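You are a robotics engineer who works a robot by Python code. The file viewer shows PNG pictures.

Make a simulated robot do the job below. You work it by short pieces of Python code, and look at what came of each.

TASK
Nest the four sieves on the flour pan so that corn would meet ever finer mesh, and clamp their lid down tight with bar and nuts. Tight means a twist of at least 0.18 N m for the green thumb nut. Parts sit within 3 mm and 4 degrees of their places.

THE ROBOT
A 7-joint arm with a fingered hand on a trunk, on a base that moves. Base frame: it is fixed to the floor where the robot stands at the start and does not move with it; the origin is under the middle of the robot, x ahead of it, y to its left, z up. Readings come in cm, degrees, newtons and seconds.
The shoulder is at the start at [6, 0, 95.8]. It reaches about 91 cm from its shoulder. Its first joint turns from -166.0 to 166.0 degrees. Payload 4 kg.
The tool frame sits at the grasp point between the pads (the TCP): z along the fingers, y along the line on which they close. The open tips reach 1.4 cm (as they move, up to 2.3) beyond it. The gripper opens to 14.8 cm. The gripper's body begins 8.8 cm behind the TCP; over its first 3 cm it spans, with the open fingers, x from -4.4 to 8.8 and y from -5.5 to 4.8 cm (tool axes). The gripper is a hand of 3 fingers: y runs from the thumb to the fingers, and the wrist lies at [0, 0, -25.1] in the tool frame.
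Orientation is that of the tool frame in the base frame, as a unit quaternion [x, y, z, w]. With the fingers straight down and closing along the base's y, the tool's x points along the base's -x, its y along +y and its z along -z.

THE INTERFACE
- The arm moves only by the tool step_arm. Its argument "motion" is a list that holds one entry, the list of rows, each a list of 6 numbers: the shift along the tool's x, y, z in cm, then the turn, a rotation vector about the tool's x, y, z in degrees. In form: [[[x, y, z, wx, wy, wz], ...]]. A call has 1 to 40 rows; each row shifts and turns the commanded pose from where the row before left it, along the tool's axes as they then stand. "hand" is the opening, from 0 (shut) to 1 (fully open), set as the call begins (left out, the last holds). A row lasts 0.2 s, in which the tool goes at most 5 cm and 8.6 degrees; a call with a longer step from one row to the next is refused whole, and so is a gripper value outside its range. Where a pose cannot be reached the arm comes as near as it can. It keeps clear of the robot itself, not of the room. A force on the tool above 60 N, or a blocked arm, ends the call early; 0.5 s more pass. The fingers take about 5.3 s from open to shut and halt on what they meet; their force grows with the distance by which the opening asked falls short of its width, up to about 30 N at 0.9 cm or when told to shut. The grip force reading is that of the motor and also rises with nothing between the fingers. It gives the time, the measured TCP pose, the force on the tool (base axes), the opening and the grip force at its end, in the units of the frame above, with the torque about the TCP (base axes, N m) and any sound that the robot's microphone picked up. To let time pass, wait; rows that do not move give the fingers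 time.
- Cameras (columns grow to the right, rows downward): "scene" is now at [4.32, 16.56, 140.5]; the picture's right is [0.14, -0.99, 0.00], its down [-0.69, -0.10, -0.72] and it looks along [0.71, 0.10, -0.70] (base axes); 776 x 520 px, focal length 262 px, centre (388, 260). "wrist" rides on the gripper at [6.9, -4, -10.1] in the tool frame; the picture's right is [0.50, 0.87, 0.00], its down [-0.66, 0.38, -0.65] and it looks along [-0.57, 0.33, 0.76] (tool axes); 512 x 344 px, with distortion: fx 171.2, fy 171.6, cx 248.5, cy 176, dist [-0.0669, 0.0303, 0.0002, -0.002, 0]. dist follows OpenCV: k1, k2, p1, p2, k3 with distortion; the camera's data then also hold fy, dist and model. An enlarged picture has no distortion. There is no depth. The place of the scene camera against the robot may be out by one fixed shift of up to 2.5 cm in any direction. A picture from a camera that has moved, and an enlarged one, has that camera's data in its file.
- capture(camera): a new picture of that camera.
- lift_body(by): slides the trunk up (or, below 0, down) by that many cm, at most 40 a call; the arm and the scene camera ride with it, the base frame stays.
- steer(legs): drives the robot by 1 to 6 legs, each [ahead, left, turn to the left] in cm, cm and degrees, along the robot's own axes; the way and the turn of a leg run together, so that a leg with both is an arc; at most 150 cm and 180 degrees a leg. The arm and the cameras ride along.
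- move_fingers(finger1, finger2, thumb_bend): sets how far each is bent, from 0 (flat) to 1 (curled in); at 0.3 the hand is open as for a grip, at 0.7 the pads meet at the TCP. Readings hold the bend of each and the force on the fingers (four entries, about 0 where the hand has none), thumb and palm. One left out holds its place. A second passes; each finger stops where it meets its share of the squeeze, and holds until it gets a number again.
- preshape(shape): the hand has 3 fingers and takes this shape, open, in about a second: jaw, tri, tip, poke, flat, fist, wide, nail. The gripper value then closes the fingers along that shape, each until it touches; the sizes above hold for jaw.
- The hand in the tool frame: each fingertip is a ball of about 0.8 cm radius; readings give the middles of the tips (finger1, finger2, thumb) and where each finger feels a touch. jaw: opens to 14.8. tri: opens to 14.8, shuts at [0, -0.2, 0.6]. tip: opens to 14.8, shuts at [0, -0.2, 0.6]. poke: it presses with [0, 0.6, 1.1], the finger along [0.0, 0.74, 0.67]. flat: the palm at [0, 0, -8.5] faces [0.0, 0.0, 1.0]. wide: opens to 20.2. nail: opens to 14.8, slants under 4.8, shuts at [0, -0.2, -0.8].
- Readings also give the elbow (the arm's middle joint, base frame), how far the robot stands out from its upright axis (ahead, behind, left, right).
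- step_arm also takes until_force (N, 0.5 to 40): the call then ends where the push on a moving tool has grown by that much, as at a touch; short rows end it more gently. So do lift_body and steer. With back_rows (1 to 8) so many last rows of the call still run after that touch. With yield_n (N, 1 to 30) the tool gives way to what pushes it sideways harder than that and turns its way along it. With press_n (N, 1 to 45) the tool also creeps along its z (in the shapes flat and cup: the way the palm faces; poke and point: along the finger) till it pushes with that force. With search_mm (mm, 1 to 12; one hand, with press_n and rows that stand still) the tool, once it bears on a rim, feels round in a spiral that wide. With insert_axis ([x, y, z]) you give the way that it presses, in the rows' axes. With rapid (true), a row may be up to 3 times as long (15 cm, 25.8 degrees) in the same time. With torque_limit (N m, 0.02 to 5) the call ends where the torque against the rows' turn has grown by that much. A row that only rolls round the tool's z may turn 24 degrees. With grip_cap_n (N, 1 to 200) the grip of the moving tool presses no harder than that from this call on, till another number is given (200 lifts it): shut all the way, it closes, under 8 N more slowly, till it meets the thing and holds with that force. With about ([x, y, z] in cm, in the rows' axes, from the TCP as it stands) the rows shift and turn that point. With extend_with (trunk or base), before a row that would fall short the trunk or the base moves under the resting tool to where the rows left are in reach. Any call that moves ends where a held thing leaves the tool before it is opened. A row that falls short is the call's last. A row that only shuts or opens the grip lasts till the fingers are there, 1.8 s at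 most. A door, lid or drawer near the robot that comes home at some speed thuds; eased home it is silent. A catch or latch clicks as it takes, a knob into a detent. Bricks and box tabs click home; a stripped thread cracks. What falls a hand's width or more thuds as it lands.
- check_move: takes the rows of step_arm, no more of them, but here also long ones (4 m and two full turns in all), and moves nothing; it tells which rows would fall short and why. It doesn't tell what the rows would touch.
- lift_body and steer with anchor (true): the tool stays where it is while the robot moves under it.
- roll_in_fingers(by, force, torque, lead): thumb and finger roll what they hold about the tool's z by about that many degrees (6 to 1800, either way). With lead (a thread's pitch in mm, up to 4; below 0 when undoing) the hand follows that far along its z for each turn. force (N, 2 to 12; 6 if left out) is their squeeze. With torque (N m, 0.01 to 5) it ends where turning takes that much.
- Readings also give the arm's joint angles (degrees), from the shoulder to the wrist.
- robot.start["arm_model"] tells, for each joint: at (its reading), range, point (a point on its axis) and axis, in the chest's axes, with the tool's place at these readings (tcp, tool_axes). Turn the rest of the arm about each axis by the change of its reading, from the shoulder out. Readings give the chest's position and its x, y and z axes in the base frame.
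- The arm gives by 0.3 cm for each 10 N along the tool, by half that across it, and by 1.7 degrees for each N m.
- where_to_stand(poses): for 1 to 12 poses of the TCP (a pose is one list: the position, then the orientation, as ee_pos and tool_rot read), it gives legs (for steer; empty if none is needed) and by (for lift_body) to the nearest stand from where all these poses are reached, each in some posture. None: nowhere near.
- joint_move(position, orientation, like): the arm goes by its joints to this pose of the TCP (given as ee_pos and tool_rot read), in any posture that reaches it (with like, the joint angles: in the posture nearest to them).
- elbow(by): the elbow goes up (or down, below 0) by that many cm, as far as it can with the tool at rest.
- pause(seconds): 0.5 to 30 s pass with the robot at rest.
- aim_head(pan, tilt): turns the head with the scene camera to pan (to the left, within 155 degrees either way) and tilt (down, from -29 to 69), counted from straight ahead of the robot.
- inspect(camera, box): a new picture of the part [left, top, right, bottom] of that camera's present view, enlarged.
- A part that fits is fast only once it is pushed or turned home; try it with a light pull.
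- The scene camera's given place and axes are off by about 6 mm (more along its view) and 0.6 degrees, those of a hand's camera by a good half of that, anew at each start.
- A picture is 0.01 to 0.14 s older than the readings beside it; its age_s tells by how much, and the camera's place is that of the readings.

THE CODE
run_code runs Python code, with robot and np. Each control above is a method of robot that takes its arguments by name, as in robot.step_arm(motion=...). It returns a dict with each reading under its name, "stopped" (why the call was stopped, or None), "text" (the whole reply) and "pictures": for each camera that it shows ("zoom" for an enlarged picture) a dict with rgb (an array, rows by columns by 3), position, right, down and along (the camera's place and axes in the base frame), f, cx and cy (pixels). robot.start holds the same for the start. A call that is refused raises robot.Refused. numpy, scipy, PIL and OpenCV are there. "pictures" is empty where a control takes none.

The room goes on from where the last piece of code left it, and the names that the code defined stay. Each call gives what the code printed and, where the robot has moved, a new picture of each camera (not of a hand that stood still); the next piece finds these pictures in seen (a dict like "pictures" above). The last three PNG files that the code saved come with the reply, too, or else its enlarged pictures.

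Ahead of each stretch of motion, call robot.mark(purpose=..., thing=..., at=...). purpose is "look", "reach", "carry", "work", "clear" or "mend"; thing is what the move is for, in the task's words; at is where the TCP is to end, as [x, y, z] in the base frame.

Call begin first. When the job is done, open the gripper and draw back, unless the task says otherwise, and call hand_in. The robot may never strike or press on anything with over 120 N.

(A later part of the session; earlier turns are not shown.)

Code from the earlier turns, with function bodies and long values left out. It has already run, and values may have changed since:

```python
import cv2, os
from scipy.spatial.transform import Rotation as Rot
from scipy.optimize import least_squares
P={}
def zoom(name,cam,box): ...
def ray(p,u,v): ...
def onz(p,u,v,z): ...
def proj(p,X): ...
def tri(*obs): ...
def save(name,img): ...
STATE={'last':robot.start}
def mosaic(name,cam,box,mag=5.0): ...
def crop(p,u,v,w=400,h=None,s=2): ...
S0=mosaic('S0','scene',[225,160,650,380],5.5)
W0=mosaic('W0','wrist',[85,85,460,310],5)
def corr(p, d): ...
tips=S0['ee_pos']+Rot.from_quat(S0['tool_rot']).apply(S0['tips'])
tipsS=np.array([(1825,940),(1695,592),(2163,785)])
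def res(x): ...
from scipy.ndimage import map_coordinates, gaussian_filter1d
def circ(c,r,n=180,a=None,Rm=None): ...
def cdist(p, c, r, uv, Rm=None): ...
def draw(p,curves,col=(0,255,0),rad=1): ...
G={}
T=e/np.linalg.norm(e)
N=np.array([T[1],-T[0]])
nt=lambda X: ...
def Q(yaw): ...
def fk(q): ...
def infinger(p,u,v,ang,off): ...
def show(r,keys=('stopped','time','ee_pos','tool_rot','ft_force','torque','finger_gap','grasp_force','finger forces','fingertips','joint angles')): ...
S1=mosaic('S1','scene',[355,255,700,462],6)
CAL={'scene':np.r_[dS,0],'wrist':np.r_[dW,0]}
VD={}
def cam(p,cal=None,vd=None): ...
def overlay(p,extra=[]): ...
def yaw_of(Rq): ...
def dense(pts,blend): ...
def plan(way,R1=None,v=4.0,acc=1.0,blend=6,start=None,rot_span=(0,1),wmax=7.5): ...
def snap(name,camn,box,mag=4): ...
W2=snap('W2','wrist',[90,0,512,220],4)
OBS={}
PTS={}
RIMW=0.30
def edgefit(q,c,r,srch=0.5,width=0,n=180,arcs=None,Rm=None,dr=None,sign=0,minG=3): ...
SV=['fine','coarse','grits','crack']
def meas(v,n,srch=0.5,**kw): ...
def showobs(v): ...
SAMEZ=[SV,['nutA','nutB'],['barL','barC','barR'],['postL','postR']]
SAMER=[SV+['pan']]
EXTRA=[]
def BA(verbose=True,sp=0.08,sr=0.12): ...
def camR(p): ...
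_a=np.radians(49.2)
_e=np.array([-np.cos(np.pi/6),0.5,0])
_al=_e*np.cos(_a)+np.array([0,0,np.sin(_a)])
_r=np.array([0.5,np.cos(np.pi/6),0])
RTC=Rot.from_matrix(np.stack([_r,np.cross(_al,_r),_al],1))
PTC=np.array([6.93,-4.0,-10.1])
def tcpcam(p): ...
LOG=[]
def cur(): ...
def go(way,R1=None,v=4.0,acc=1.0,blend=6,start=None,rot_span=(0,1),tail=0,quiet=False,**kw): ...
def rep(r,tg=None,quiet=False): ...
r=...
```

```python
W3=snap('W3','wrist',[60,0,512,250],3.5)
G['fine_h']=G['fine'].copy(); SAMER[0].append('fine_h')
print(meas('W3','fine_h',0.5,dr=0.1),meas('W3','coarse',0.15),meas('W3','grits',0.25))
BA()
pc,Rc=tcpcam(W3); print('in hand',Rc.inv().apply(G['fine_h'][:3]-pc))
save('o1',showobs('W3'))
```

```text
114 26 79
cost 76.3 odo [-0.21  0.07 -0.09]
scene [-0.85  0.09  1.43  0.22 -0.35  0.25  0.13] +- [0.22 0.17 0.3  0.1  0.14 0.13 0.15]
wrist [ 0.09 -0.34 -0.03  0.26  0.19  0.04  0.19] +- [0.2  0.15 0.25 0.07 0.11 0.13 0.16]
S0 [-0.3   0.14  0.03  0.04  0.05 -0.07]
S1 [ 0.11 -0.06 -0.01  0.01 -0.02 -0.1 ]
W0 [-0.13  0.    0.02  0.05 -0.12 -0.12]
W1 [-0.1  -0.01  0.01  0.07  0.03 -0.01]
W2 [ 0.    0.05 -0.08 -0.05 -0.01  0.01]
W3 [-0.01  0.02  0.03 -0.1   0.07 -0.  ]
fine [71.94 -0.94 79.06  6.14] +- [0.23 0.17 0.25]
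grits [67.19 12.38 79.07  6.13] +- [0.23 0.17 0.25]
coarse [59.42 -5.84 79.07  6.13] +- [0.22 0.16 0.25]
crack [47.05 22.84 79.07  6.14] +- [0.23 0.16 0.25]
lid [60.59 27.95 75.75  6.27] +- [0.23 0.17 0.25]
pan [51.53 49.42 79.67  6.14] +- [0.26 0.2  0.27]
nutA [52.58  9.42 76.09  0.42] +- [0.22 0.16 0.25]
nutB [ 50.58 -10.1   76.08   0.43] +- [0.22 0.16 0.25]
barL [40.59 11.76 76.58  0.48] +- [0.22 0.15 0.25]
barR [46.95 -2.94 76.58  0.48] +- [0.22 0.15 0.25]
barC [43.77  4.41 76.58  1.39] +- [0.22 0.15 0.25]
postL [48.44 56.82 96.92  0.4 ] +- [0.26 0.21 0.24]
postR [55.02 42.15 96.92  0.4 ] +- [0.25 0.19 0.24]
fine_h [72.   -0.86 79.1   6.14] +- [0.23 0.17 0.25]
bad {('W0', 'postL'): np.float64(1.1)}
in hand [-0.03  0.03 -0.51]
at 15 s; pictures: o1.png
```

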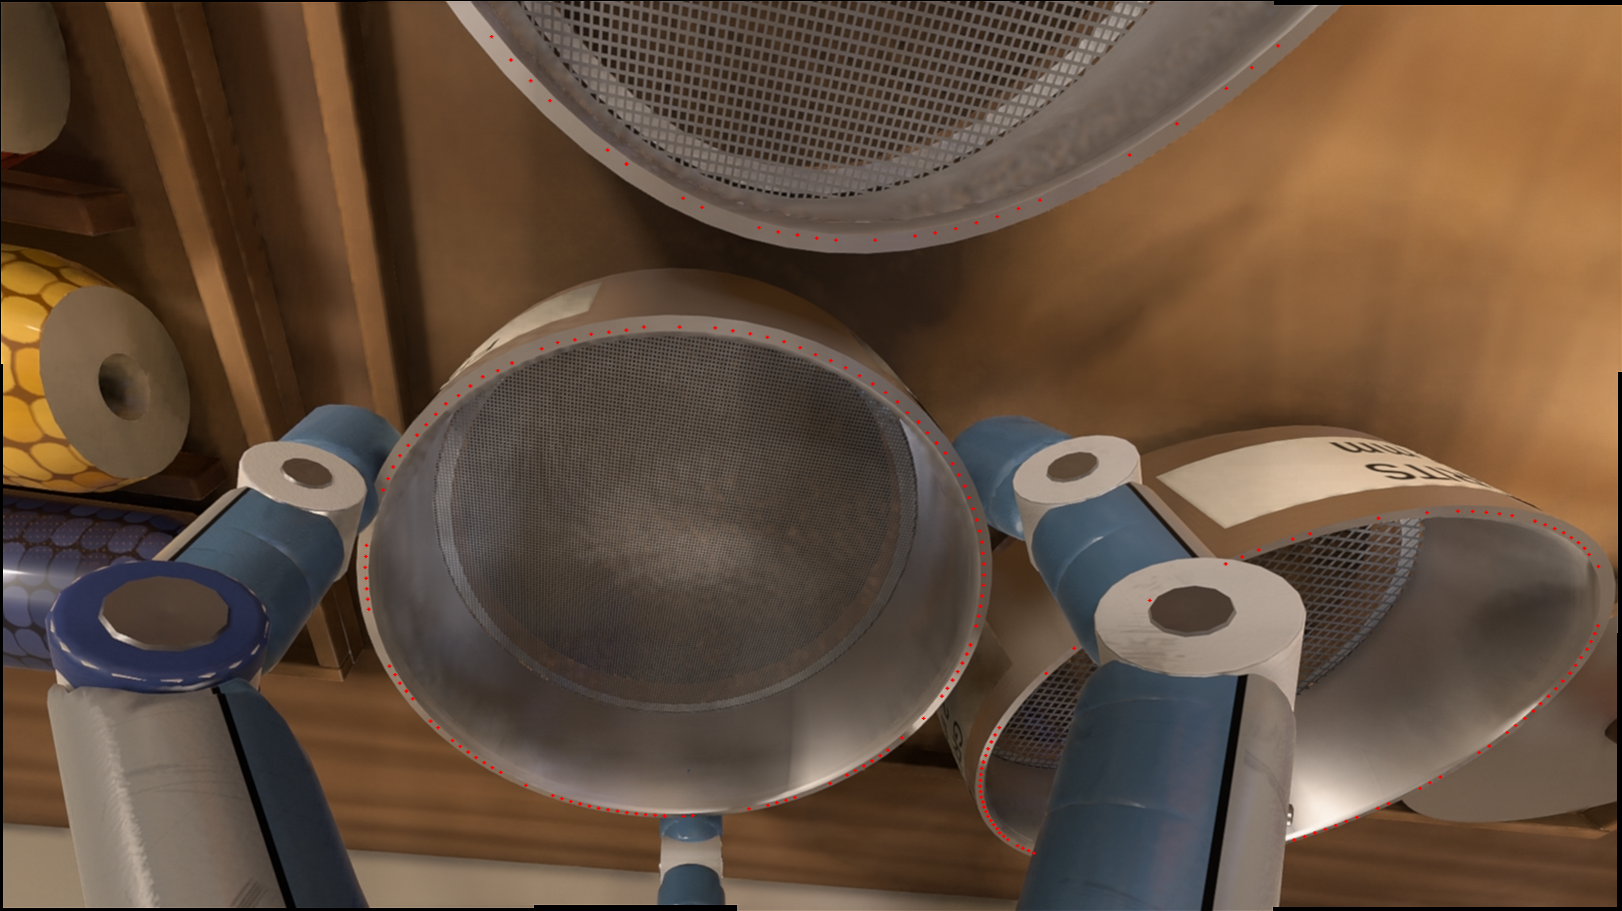

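```python
EXTRA[:]=[lambda g,cal,vd:(cal['wrist'][0]+0.19)/0.04]
def inhand_con(v,n,xy,sd=0.05):
    pc,Rc=tcpcam(P[v])
    return lambda g,cal,vd:(Rc.inv().apply(g[n][:3]-pc-vd[v][:3])[:2]-xy)/sd
EXTRA.append(inhand_con('W3','fine_h',np.array([-0.19,-0.235])))
BA(False)
def held(v,n):
    pc,Rc=tcpcam(P[v]); return Rc.inv().apply(G[n][:3]-pc-VD.get(v,np.zeros(6))[:3])
off=held('W3','fine_h'); print(off,G['pan'],G['postL'],G['postR'])
YP=-6
tg=np.r_[G['pan'][:2]-Q(YP).apply(off)[:2],102.5]
p0=cur()[0]
way=[p0+[0,0,11],[tg[0]+0.39*24,tg[1]-0.92*24,103],tg]
print(robot.check_move(motion=[plan(way,Q(YP),rot_span=(0.1,0.9))])['text'])
robot.mark(purpose='carry',thing='fine meal sieve (0.5 mm)',at=[float(tg[0]),float(tg[1]),82.7])
r=go(way,Q(YP),v=4.5,rot_span=(0.1,0.9))
```

```text
cost 77.4 odo [-0.19  0.09 -0.11]
scene [-0.68  0.11  1.62  0.2  -0.33  0.26  0.12] +- [0.17 0.17 0.24 0.1  0.14 0.13 0.15]
wrist [-0.18 -0.43  0.1   0.27  0.17  0.07  0.19] +- [0.03 0.13 0.15 0.07 0.1  0.12 0.16]
bad {('W0', 'postL'): np.float64(1.1)}
[-0.19 -0.22 -0.32] [51.74 49.23 79.51  6.14] [48.65 56.63 96.77  0.4 ] [55.21 41.96 96.77  0.4 ]
every row is in reach
fingertips at the last pose, as now bent (base frame): [[46.3, 53.3, 102.1], [57.7, 52.3, 102.2], [50.8, 42.5, 102.2]]
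stopped: stopped in row 18: the held thing left the tool; the commanded pose is now the measured one; time: 18.9; ee_pos: [51.91, 48.03, 103.04]; tool_rot: [0.051, 0.999, -0.002, 0.0]; ft_force: [0.7, 0.3, -0.2]; torque: [0.01, -0.03, -0.03]; finger_gap: 7.87; grasp_force: 0.1; finger forces: [0.0, 0.0, 0.0, 0.0, 0.0, 0.1]; fingertips: [[3.23, 1.9, 0.58], [-3.47, 1.96, 0.66], [-0.03, -5.71, 0.61]]; joint angles: [-34.1, 45.3, -26.5, 62.0, 18.9, 76.7, -51.1]
   camTCP [ 52.15  48.12 102.84] rot [-0.09  0.05 -6.07] err ee [ 0.34 -1.44  0.54] err cam [ 0.58 -1.35  0.34] []
at 19 s; pictures: scene, wrist
```

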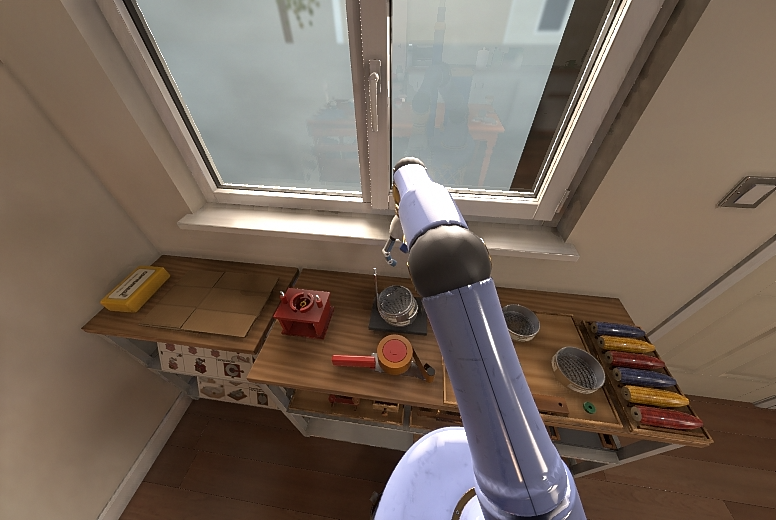

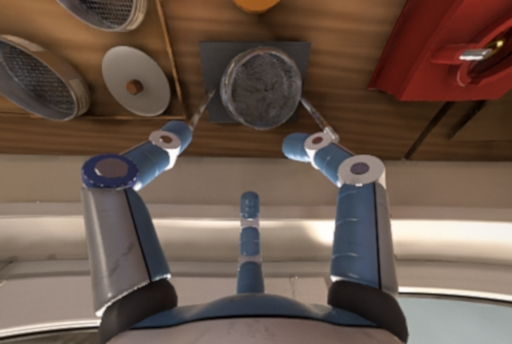

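```python
print(r['text'])
W4=snap('W4','wrist',[60,0,400,200],5)
S4=snap('S4','scene',[345,255,474,341],6)
save('o1',overlay(W4)); save('o2',crop(S4,330,270,480,480,2)['rgb'])
```

```text
time: 18.9
ee_pos: [51.91, 48.03, 103.04]
tool_rot: [0.051, 0.999, -0.002, 0.0]
ft_force: [0.7, 0.3, -0.2]
torque: [0.01, -0.03, -0.03]
finger_gap: 7.87
grasp_force: 0.1
shape: jaw
bend: [0.54, 0.53, 0.44]
finger forces: [0.0, 0.0, 0.0, 0.0, 0.0, 0.1]
fingertips: [[3.23, 1.9, 0.58], [-3.47, 1.96, 0.66], [-0.03, -5.71, 0.61]]
joint angles: [-34.1, 45.3, -26.5, 62.0, 18.9, 76.7, -51.1]
elbow: [25.52, 29.18, 132.08]
joints allow a turn about the tool's z of: [240.0, -140.0]
trunk travel left (down, up): [-54.3, 4.7]
robot x, y, heading: [4.12, 6.17, 23.0]
stands out: [67.6, 34.9, 33.7, 32.3]
chest position: [4.48, 6.21, 110.78]
chest axes: [[0.9221, 0.3869, -0.0001], [-0.3869, 0.9221, -0.0002], [0.0, 0.0002, 1.0]]
head pan, tilt: [8.1, 44.1]
stopped in row 18: the held thing left the tool; the commanded pose is now the measured one
at 21 s; pictures: o1.png, o2.png
```

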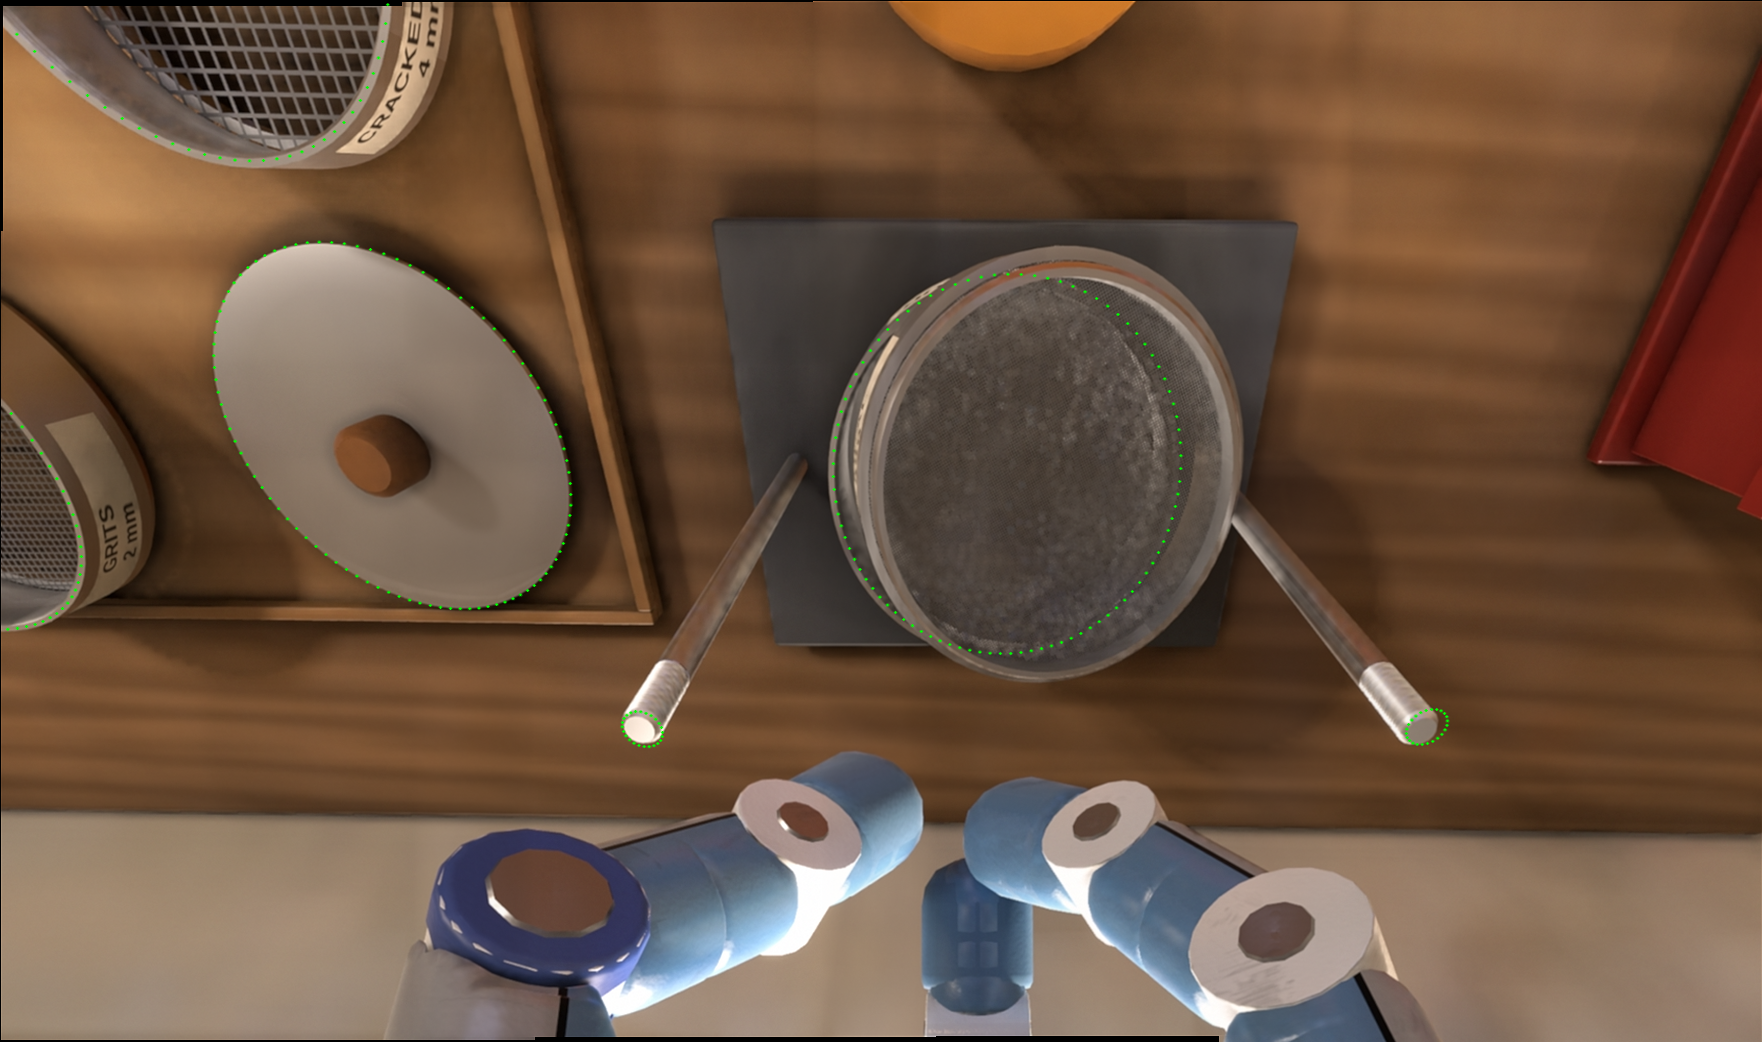

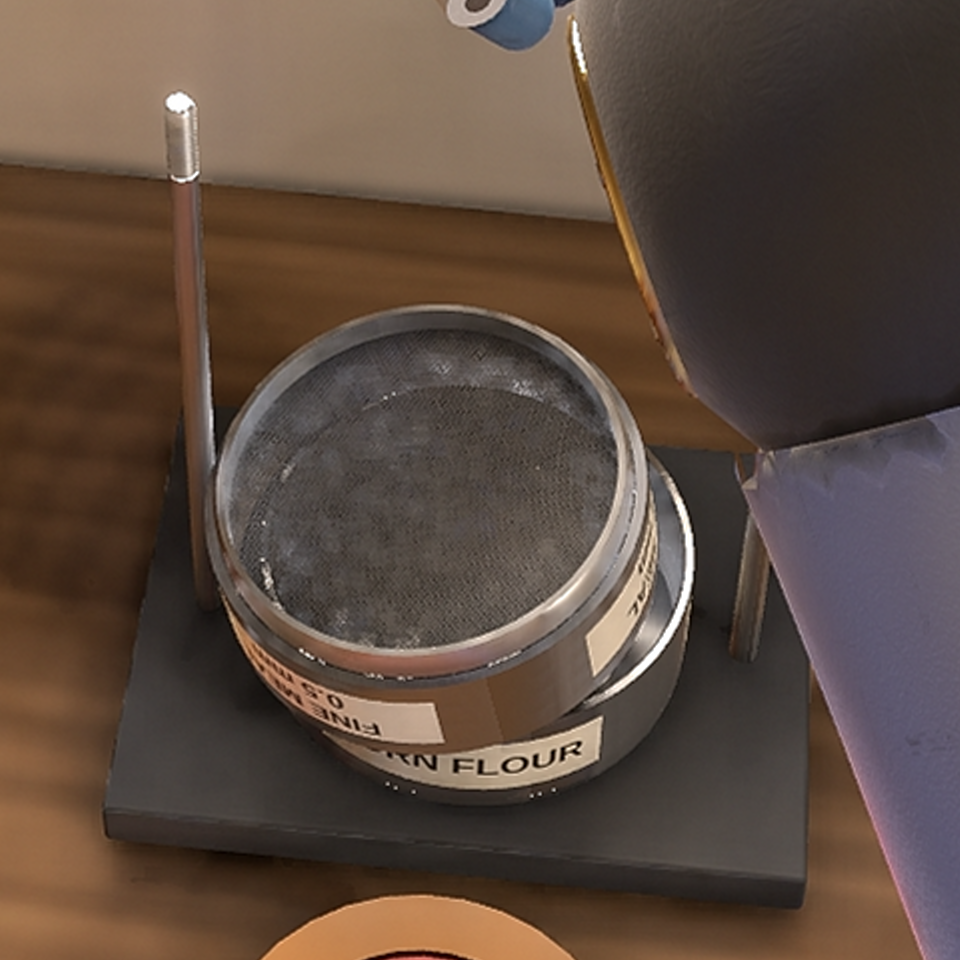

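```python
print(meas('W4','lid',0.2),meas('W4','crack',0.15),meas('W4','grits',0.15),meas('W4','pan',0.12,arcs=[(255,330)]))
PTS[('W4','postR')]=(640,729); PTS[('W4','postL')]=(1422,728)
BA()
q4=cam(W4); s4=cam(S4,vd=VD['S1']); s4c=crop(s4,330,270,480,480,2)
a=np.array([(220,490),(270,380),(430,308),(560,365),(627,500),(560,615),(410,653),(275,605)],float)
b=np.array([(881,470),(930,335),(1060,273),(1175,318),(1235,450),(1180,605),(1035,678),(915,610)],float)
def tiltR(x): return Rot.from_rotvec([x[0],x[1],0],degrees=True).as_matrix()
o=least_squares(lambda x:np.r_[cdist(s4c,x[:3],x[3],a,tiltR(x[4:])),cdist(q4,x[:3],x[3],b,tiltR(x[4:]))],[51,50.5,84,5.7,0,0]); print(o.x,o.fun)
xs=o.x; Rs=tiltR(xs[4:]); ax=Rs[:,2]
cs=[circ(xs[:3],xs[3],90,Rm=Rs),circ(xs[:3]-ax*1.0,6.28,90,Rm=Rs),circ(xs[:3]-ax*4.5,6.28,90,Rm=Rs),circ(G['pan'][:3],6.14,90)]
save('o1',draw(s4c,cs)); save('o2',draw(crop(q4,1030,460,520,520,2),cs))
```

```text
150 40 39 32
cost 96.9 odo [-0.17  0.13 -0.13]
scene [-0.68  0.15  1.65  0.23 -0.26  0.28  0.24] +- [0.13 0.16 0.2  0.1  0.12 0.11 0.14]
wrist [-0.18 -0.43  0.09  0.26  0.12  0.08  0.18] +- [0.03 0.13 0.15 0.07 0.08 0.09 0.14]
S0 [-0.25  0.2   0.03  0.04  0.03 -0.12]
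S1 [ 0.1  -0.1  -0.    0.02 -0.02 -0.14]
W0 [-0.09  0.07  0.01  0.07 -0.11 -0.14]
W1 [-0.07  0.04 -0.01  0.08  0.04 -0.03]
W2 [ 0.01  0.03 -0.07 -0.05  0.01 -0.01]
W3 [-0.   -0.    0.04 -0.09  0.08 -0.02]
W4 [-0.03  0.03  0.01 -0.05 -0.04  0.03]
fine [72.11 -1.2  78.93  6.14] +- [0.07 0.06 0.19]
grits [67.38 12.12 78.93  6.13] +- [0.06 0.06 0.19]
coarse [59.59 -6.08 78.94  6.13] +- [0.06 0.06 0.19]
crack [47.28 22.6  78.94  6.14] +- [0.07 0.06 0.19]
lid [60.82 27.68 75.63  6.26] +- [0.07 0.06 0.19]
pan [52.02 49.25 79.27  6.15] +- [0.09 0.08 0.19]
nutA [52.79  9.19 75.95  0.42] +- [0.07 0.06 0.19]
nutB [ 50.75 -10.31  75.95   0.43] +- [0.07 0.06 0.19]
barL [40.81 11.55 76.44  0.48] +- [0.07 0.06 0.19]
barR [47.14 -3.15 76.44  0.48] +- [0.07 0.06 0.19]
barC [43.97  4.2  76.43  1.39] +- [0.07 0.06 0.19]
postL [48.71 56.58 96.75  0.4 ] +- [0.1  0.09 0.19]
postR [55.25 41.91 96.75  0.4 ] +- [0.09 0.07 0.19]
fine_h [72.17 -1.12 78.97  6.14] +- [0.06 0.06 0.19]
bad {('S0', 'postL'): np.float64(1.4), ('S1', 'postL'): np.float64(1.3), ('W4', 'postL'): np.float64(1.1)}
[50.53 50.22 83.43  5.67  0.71 -4.72] [ 1.67 -3.59  5.53 -6.52  0.47  1.68 -4.27  1.74 -4.85  3.44  1.99 -1.02 -0.77 -2.6   5.84  1.83]
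at 21 s; pictures: o1.png, o2.png
```

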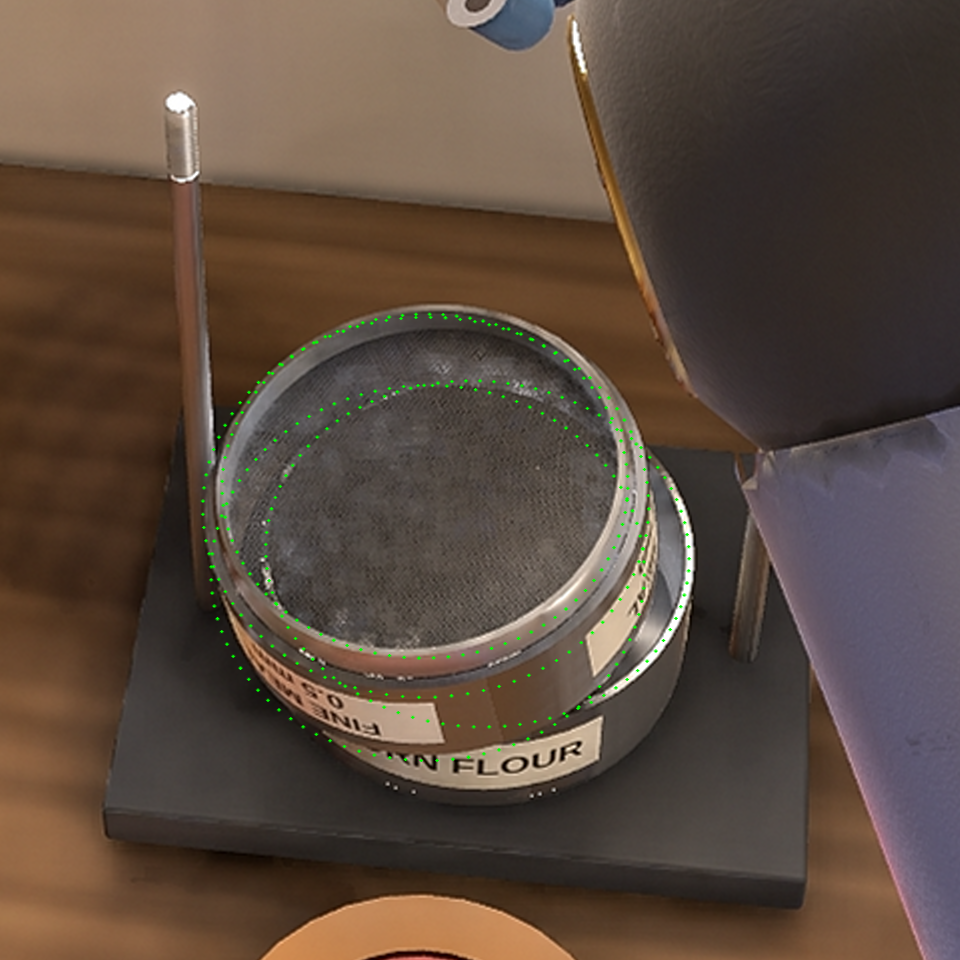

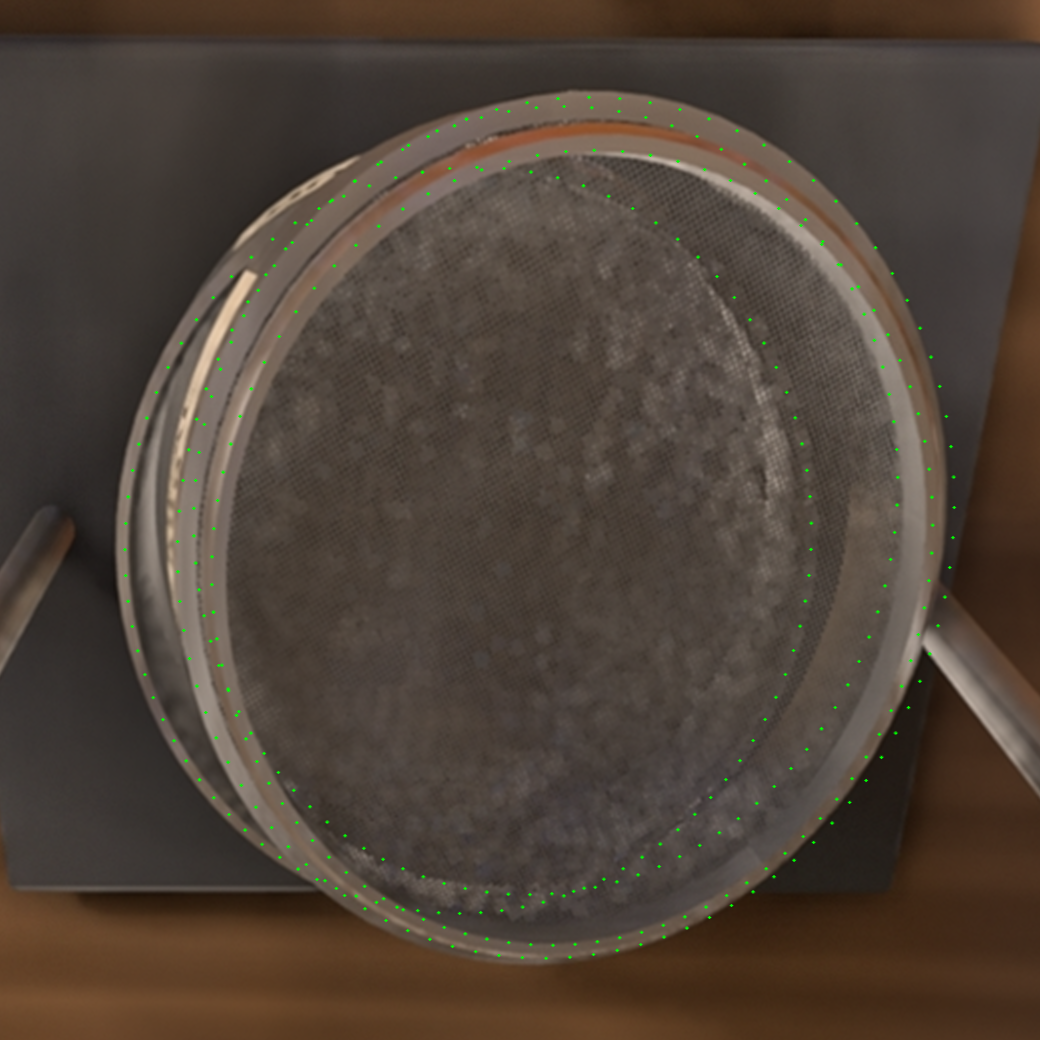

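```python
xs=np.array([50.6,50.2,83.55,5.6,0,0])
for it in range(3):
    Rs=tiltR(xs[4:])
    a=edgefit(s4,xs[:3],xs[3],0.3 if it==0 else 0.12,0.3,Rm=Rs); b=edgefit(q4,xs[:3],xs[3],0.3 if it==0 else 0.12,0.3,Rm=Rs)
    o=least_squares(lambda x:np.r_[cdist(s4,x[:3],x[3],a,tiltR(x[4:])),cdist(q4,x[:3],x[3],b,tiltR(x[4:]))],xs,loss='cauchy',f_scale=0.7); xs=o.x; print(xs,len(a),len(b),np.sqrt(np.mean(o.fun**2)))
Rs=tiltR(xs[4:]); ax=Rs[:,2]
cs=[circ(xs[:3],xs[3],90,Rm=Rs),circ(xs[:3]-ax*0.8,6.28,90,Rm=Rs),circ(xs[:3]-ax*4.3,6.28,90,Rm=Rs)]
save('o1',draw(s4c,cs))
s0=cam(S0); w0=cam(W0); s1=cam(S1); w2=cam(W2)
print('tray corner',tri((s0,710,614),(w0,1230,706),(w2,1524,828),(q4,654,625)))
print('stand corner',tri((s1,83,433),(q4,1297,224),(s0,275,902)), 'low',onz(s1,85,446,74.2), tri((s1,85,446),(s0,283,917)))
print('table corner',tri((s1,1586,260),(s0,1558,352)))
print('tray floor corner',tri((s1,533,306),(q4,650,598)))
print('tape hub',tri((s1,239,568),(s0,466,966)),'nose',tri((s1,457,697),(s0,721,1007)))
zoom('arm','scene',[340,140,600,330])
```

```text
[50.81 50.34 83.12  5.65  0.24 -3.59] 119 96 4.765341433057261
[50.7  50.29 83.35  5.64 -0.14 -4.68] 117 118 0.637398262448628
[50.58 50.27 83.7   5.59 -2.65 -6.06] 133 126 1.4208942201336796
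tray corner (array([64.04, 37.84, 75.18]), [0.09, 0.07, 0.11, 0.12])
stand corner (array([41.17, 55.24, 75.22]), [0.06, 0.05, 0.07]) low [41.09 55.08 74.2 ] (array([41.4 , 55.4 , 73.42]), [0.06, 0.06])
table corner (array([101.22, -19.56,  73.25]), [0.04, 0.04])
tray floor corner (array([64.35, 36.97, 72.61]), [0.11, 0.11])
tape hub (array([36.87, 42.58, 79.1 ]), [0.01, 0.01]) nose (array([36.45, 30.41, 79.06]), [0.01, 0.01])
at 21 s; pictures: o1.png
```

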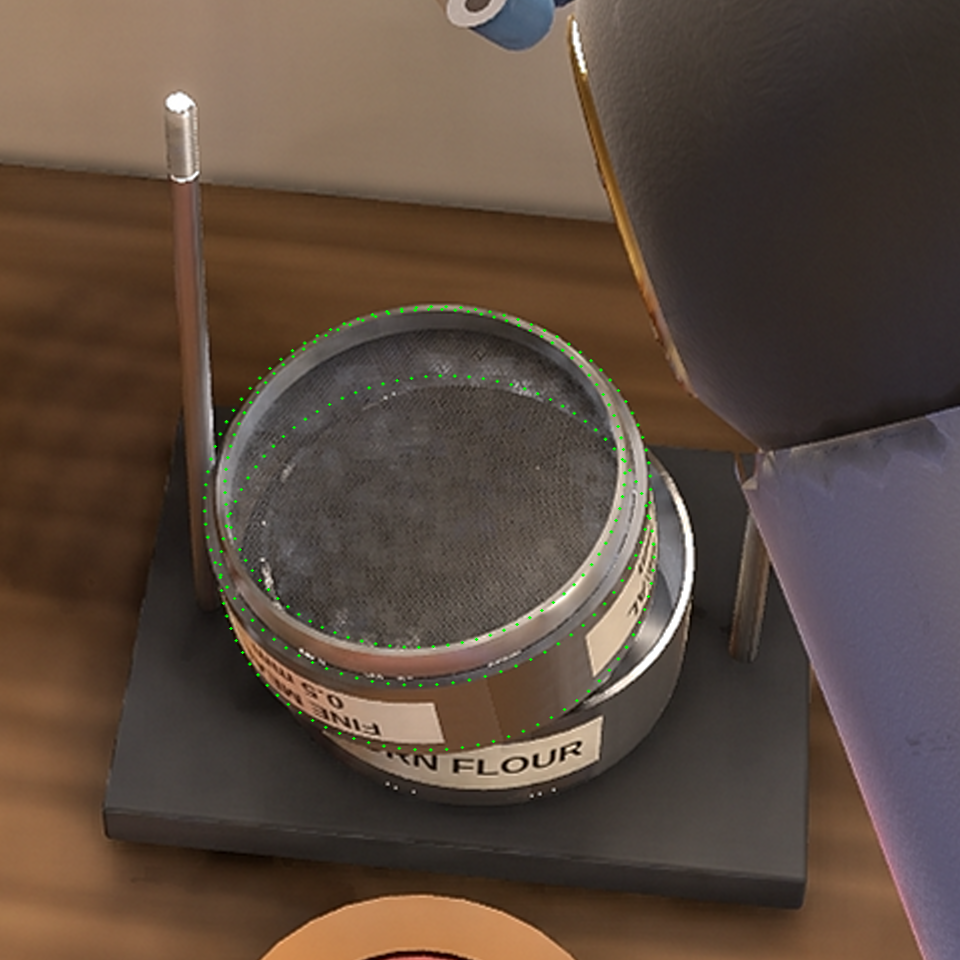

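```python
w3=cam(W3)
def zfit(q,xy,r,uv,z0):
    o=least_squares(lambda z:cdist(q,np.r_[xy,z],r,np.array(uv,float)),[z0]); return o.x,o.fun
print('mesh',zfit(w2,G['fine'][:2],5.98,[(449,500),(856,495),(650,686)],75.5),zfit(w3,G['fine_h'][:2],5.98,[(433,500),(917,490),(680,712)],75.5))
print('wall bottom',zfit(w2,G['fine'][:2],6.29,[(650,276)],75.5),zfit(w3,G['fine_h'][:2],6.29,[(675,268)],75.5),zfit(w3,G['grits'][:2],6.29,[(1290,426),(1200,436)],75.5))
c=G['coarse']; u,v=proj(s0,c[:3])[0]; qq=crop(s0,u,v+20,300,260,4)
save('o1',draw(qq,[circ(np.r_[c[:2],75.4],6.29,60),circ(np.r_[c[:2],74.3],5.75,60)]))
c=G['nutB']; u,v=proj(s0,c[:3])[0]; qa=crop(s0,u,v,100,100,5); u,v=proj(s1,c[:3])[0]; qb=crop(s1,u-5,v+5,100,100,5); u,v=proj(w0,c[:3])[0]; qc=crop(w0,u,v,100,100,5)
cs=[circ(c[:3],1.5,30),circ(c[:3]-[0,0,1.2],1.5,30)]
save('o2',np.hstack([draw(x,cs) for x in(qa,qb,qc)]))
save('o3',P['arm']['rgb'])
```

```text
mesh (array([75.26]), array([-0.7 ,  0.18,  0.28])) (array([75.3]), array([ 0.86, -0.24, -0.37]))
wall bottom (array([75.56]), array([-0.])) (array([75.36]), array([-0.])) (array([75.29]), array([-2.82,  2.17]))
at 21 s; pictures: o1.png, o2.png, o3.png
```

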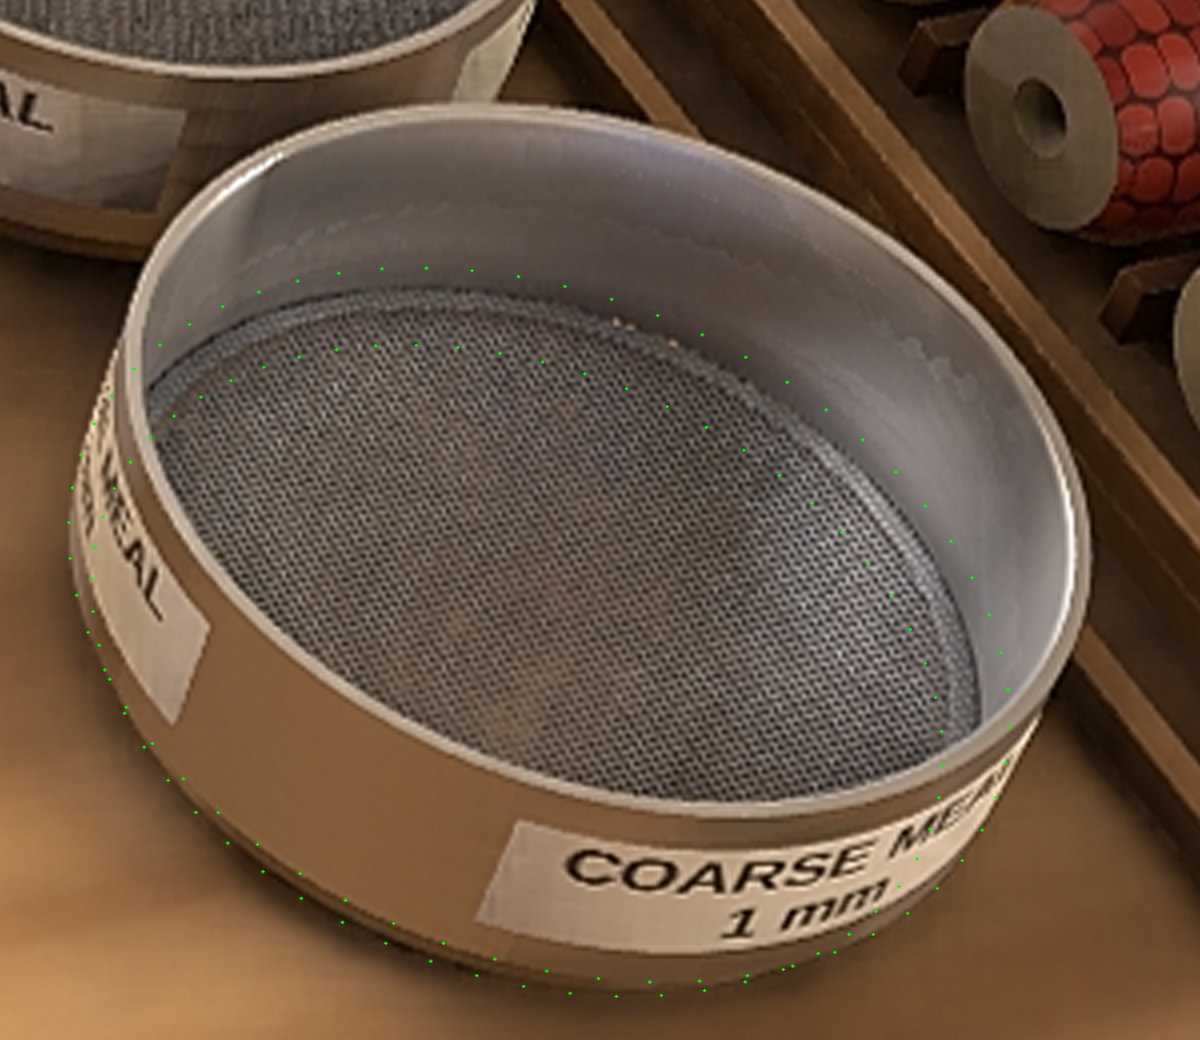

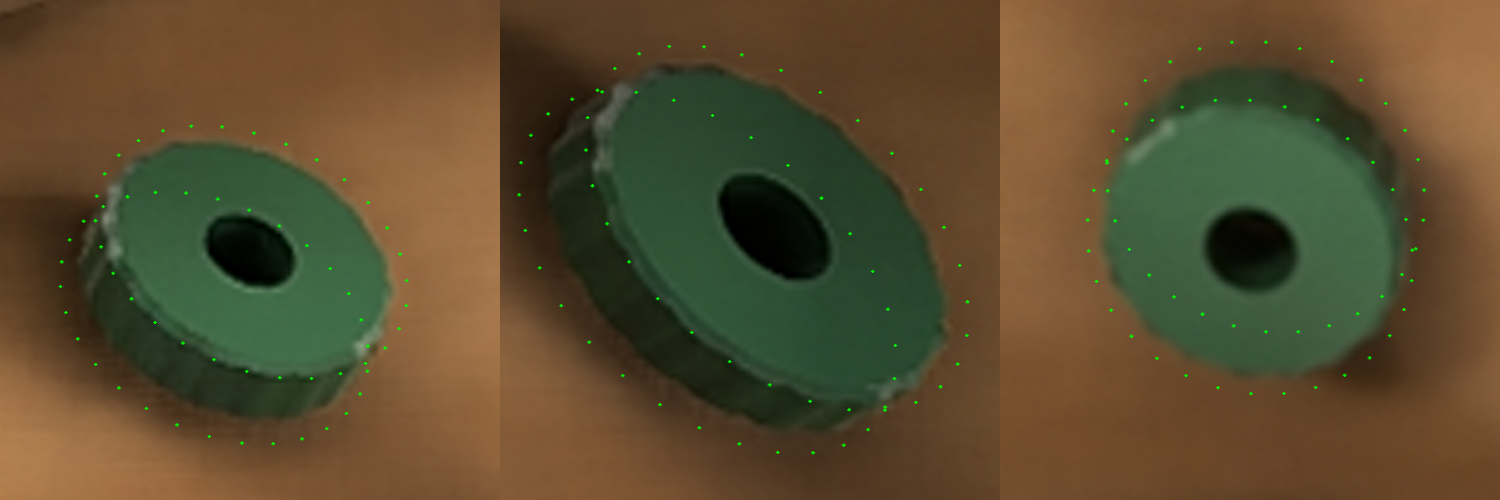

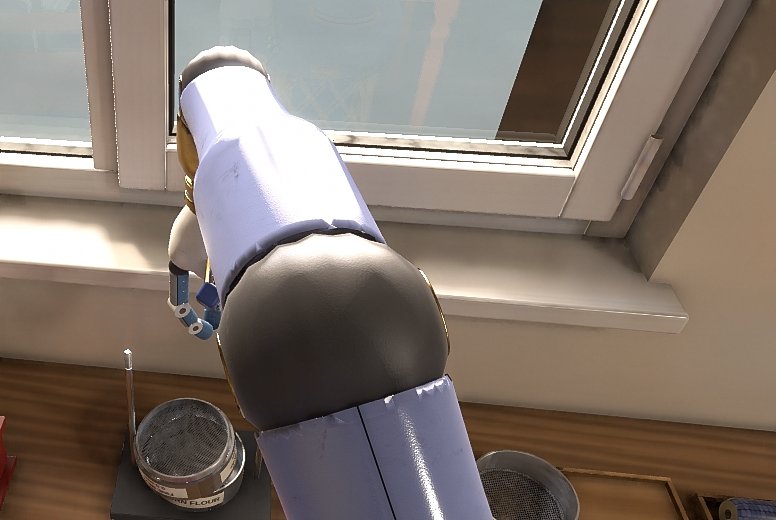

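```python
N3=np.r_[N,0]; T3=np.r_[T,0]; Z3=np.array([0,0,1.])
def NT(n,t,z): return n*N3+t*T3+z*Z3
def hd(a): return np.cos(np.radians(a))*N3+np.sin(np.radians(a))*T3
def frame(z,y):
    z=z/np.linalg.norm(z); y=y-z*(y@z); y/=np.linalg.norm(y); return Rot.from_matrix(np.stack([np.cross(y,z),y,z],1))
def longrows(poses,start=None):
    pp,Rp=start or cur(); rows=[]
    for p,Rn in poses:
        rows.append([float(x) for x in np.r_[Rp.inv().apply(p-pp),(Rp.inv()*Rn).as_rotvec(degrees=True)]]); pp,Rp=p,Rn
    return rows
def grasp1(cs_,ax,tilt=5,offc=1.3,dep=1.05,Ht=4.4):
    R0=frame(-ax,np.array([0,1.,0])); Rg=R0*Rot.from_rotvec([-tilt,0,0],degrees=True)
    tipT=cs_-ax*(Ht-dep)+R0.apply([0,-6.85,0])
    return tipT-Rg.apply([0,-(6.85-offc),0.63]),Rg
cs_=np.array([50.64,50.28,83.55]); ax=tiltR([-1.4,-5.3])[:,2]
pg,Rg=grasp1(cs_,ax); print(pg,yaw_of(Rg),'wrist',pg+Rg.apply([0,0,-25]))
wc=Rg.inv().apply(cs_-ax*2.6-pg); print('wall centre in tool',wc)
HD=70
Rst=frame(-hd(HD),-Z3)*Rot.from_rotvec([-5,0,0],degrees=True); spot=NT(50.5,-18,74.5+6.28); pst=spot-Rst.apply(wc); print(pst,'wrist',pst+Rst.apply([0,0,-25]))
R2=frame(hd(HD)*np.cos(np.radians(15))-Z3*np.sin(np.radians(15)),Z3); p2=spot+Z3*6.2-hd(HD)*0.8
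poses=[(pg+[0,0,8],Rg),(pg,Rg),(pg+[0,0,7]-T3*1.3,Rg),(NT(52,24,90),Rg),(pst+[0,0,10],Rst),(pst,Rst),(pst+[0,0,14]+hd(HD)*4,Rst),(p2+[0,0,8]-hd(HD)*4,R2),(p2-hd(HD)*4,R2),(p2,R2)]
rows=longrows(poses); print(np.array(rows)); print(robot.check_move(motion=[rows])['text'])
```

```text
[50.84 48.85 81.35] [ 3.6  -5.3   0.17] wrist [ 48.54  47.28 106.2 ]
wall centre in tool [0.   1.34 0.48]
[53.5   3.53 82.16] wrist [52.19 28.4  84.33]
[[   1.38    0.6    13.49   -3.88   -5.18   -6.21]
 [   0.74   -0.5     7.95    0.      0.      0.  ]
 [  -1.15   -0.76   -6.98    0.      0.      0.  ]
 [  12.66   -5.05   -3.15    0.      0.      0.  ]
 [ -15.15  -38.76   -3.2    88.37    2.28   -6.35]
 [   0.      9.96    0.87    0.      0.      0.  ]
 [  -0.    -13.6    -5.2     0.      0.      0.  ]
 [   0.      0.37    9.23 -160.      0.      0.  ]
 [  -0.     -7.73    2.07    0.      0.      0.  ]
 [  -0.      1.04    3.86    0.      0.      0.  ]]
every row is in reach
fingertips at the last pose, as now bent (base frame): [[52.9, 3.0, 87.4], [54.2, 3.1, 87.4], [53.5, 2.4, 85.5]]
at 21 s; pictures: scene, wrist
```

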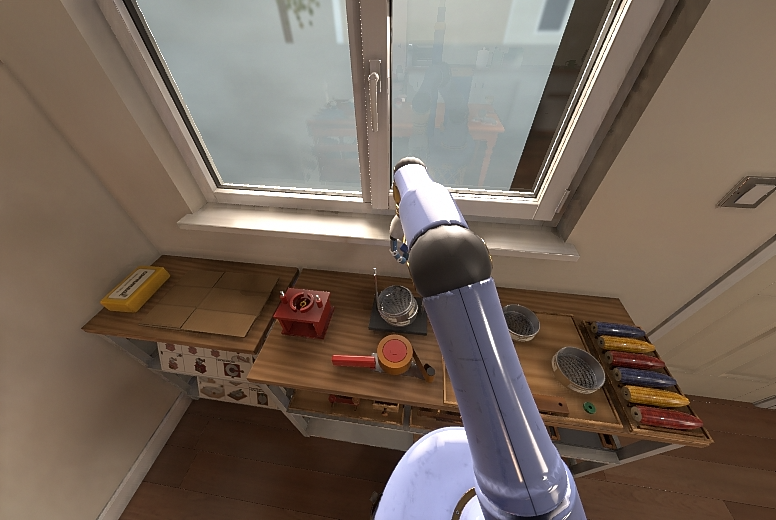

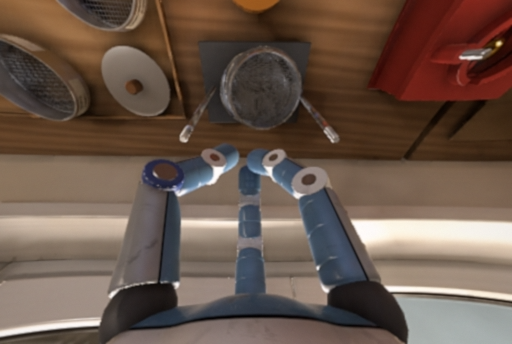

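```python
def infinger(v,u_,v_,ang,off):
    q=cam(P[v],vd=np.zeros(6)); pt,Rt=tcpcam(P[v]); o,d=ray(q,u_,v_); o=Rt.inv().apply(o-pt); d=Rt.inv().apply(d)
    er=np.array([np.cos(np.radians(ang)),np.sin(np.radians(ang)),0]); en=np.array([-er[1],er[0],0]); sg=np.sign(o@en)
    X=o+d*(sg*off-o@en)/(d@en); return np.array([X@er,X[2]])
for v,a,b,c,d in(('W0',(1481,199),(1550,433),(226,199),(178,432)),('W3',(1072,466),(1192,611),(307,472),(165,610)),('W4',(1096,822),(1276,932),(803,821),(551,892))):
    print(v,'f1',infinger(v,*a,30,1.0),infinger(v,*b,30,1.1),'th',infinger(v,*c,-90,1.05),infinger(v,*d,-90,1.2))
def handpts(rho=(8.2,8.2,8.2)):
    L=[]
    for a,r_ in zip((30,150,-90),rho):
        k=(8.2-r_)/7.2; e=np.array([np.cos(np.radians(a)),np.sin(np.radians(a)),0])
        J=[(3.8,-8.5),(6.6-2.4*k,-5.0+0.9*k),(7.8-5.0*k,-1.75+0.7*k),(r_,0.65)]
        for (r0,z0),(r1,z1),rad in zip(J[:-1],J[1:],(1.3,1.15,0.95)):
            for t in np.linspace(0,1,6): L.append(np.r_[e*(r0+(r1-r0)*t)+[0,0,z0+(z1-z0)*t],rad])
    for z in np.arange(-13.6,-8.4,1.0):
        for a in np.radians(np.arange(0,360,15)): L.append([4.7*np.cos(a),4.7*np.sin(a),z,0.3])
    for z in np.arange(-25,-13,1.0): L.append([0,0,z,3.8])
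    for t in np.linspace(0,1,4): L.append([6.9+1.2*t,-4-0.7*t,-10.3-1.6*t,1.7])
    return np.array(L)
def clear(p,Rq,rho=(8.2,8.2,8.2),cyl=None,extra=None):
    H=handpts(rho); H=H if extra is None else np.vstack([H,extra]); X=p+Rq.apply(H[:,:3]); out={}
    for n,(c,r_,top) in (cyl or {n:(G[n][:2],0.42,96.8) for n in('postL','postR')}).items():
        dr=np.linalg.norm(X[:,:2]-c,axis=1)-r_; dz=X[:,2]-top; d=np.where((dr>0)|(dz>0),np.hypot(dr.clip(0),dz.clip(0)),np.maximum(dr,dz))-H[:,3]; out[n]=round(float(d.min()),1)
    return out
def pathclear(rows,start=None,**kw):
    p,Rq=start or cur(); best={}
    for r_ in rows:
        r_=np.array(r_)
        for t in(0.5,1):
            for n,d in clear(p+Rq.apply(r_[:3]*t),Rq*Rot.from_rotvec(r_[3:]*t,degrees=True),**kw).items(): best[n]=min(best.get(n,99),d)
        p=p+Rq.apply(r_[:3]); Rq=Rq*Rot.from_rotvec(r_[3:],degrees=True)
    return best
hov=pg+Rg.apply([0,0.8,-5.5])
print(clear(pg,Rg),pathclear(plan([hov],Rg,v=0.8,acc=0.4,rot_span=(0,0.7))))
```

```text
W0 f1 [ 7.79 -1.41] [ 6.63 -4.61] th [ 7.83 -1.55] [ 6.62 -4.68]
W3 f1 [ 7.1  -1.31] [ 6.74 -4.7 ] th [ 7.06 -1.55] [ 6.95 -4.91]
W4 f1 [ 2.26 -0.63] [ 3.79 -3.7 ] th [ 3.09 -1.27] [ 5.07 -3.99]
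{'postL': 3.0, 'postR': 2.9} {'postL': 2.5, 'postR': 2.9}
at 21 s; pictures: none, as the robot has not moved
```

```python
robot.mark(purpose='mend',thing='fallen fine meal sieve',at=[float(x) for x in pg])
r=go([hov],Rg,v=0.75,acc=0.4,rot_span=(0,0.7),hand=1.0)
W5=snap('W5','wrist',[60,0,400,220],4)
q5=cam(W5); xs=np.r_[cs_,5.62,-1.4,-5.3]; Rs=tiltR(xs[4:]); ax=Rs[:,2]
save('o1',draw(q5,[circ(xs[:3],xs[3],90,Rm=Rs),circ(xs[:3]-ax*0.8,6.28,90,Rm=Rs),circ(G['pan'][:3],6.14,90),circ(G['lid'][:3],6.27,90)]))
```

```text
stopped: None; time: 26.5; ee_pos: [50.12, 49.31, 87.03]; tool_rot: [-0.002, 0.999, 0.03, 0.044]; ft_force: [-0.1, 0.9, 0.3]; torque: [0.03, 0.01, 0.03]; finger_gap: 14.72; grasp_force: 0.1; finger forces: [0.0, 0.1, 0.1, 0.0, 0.0, 0.0]; fingertips: [[7.13, 4.04, 0.62], [-7.17, 4.14, 0.59], [0.04, -8.11, 0.63]]; joint angles: [-37.0, 50.9, -21.9, 81.9, 22.1, 45.3, -58.8]
   camTCP [50.37 49.33 87.02] rot [ 3.46 -5.08  0.25] err ee [-0.21  0.01  0.16] err cam [0.04 0.03 0.15] []
at 27 s; pictures: scene, wrist, o1.png
```

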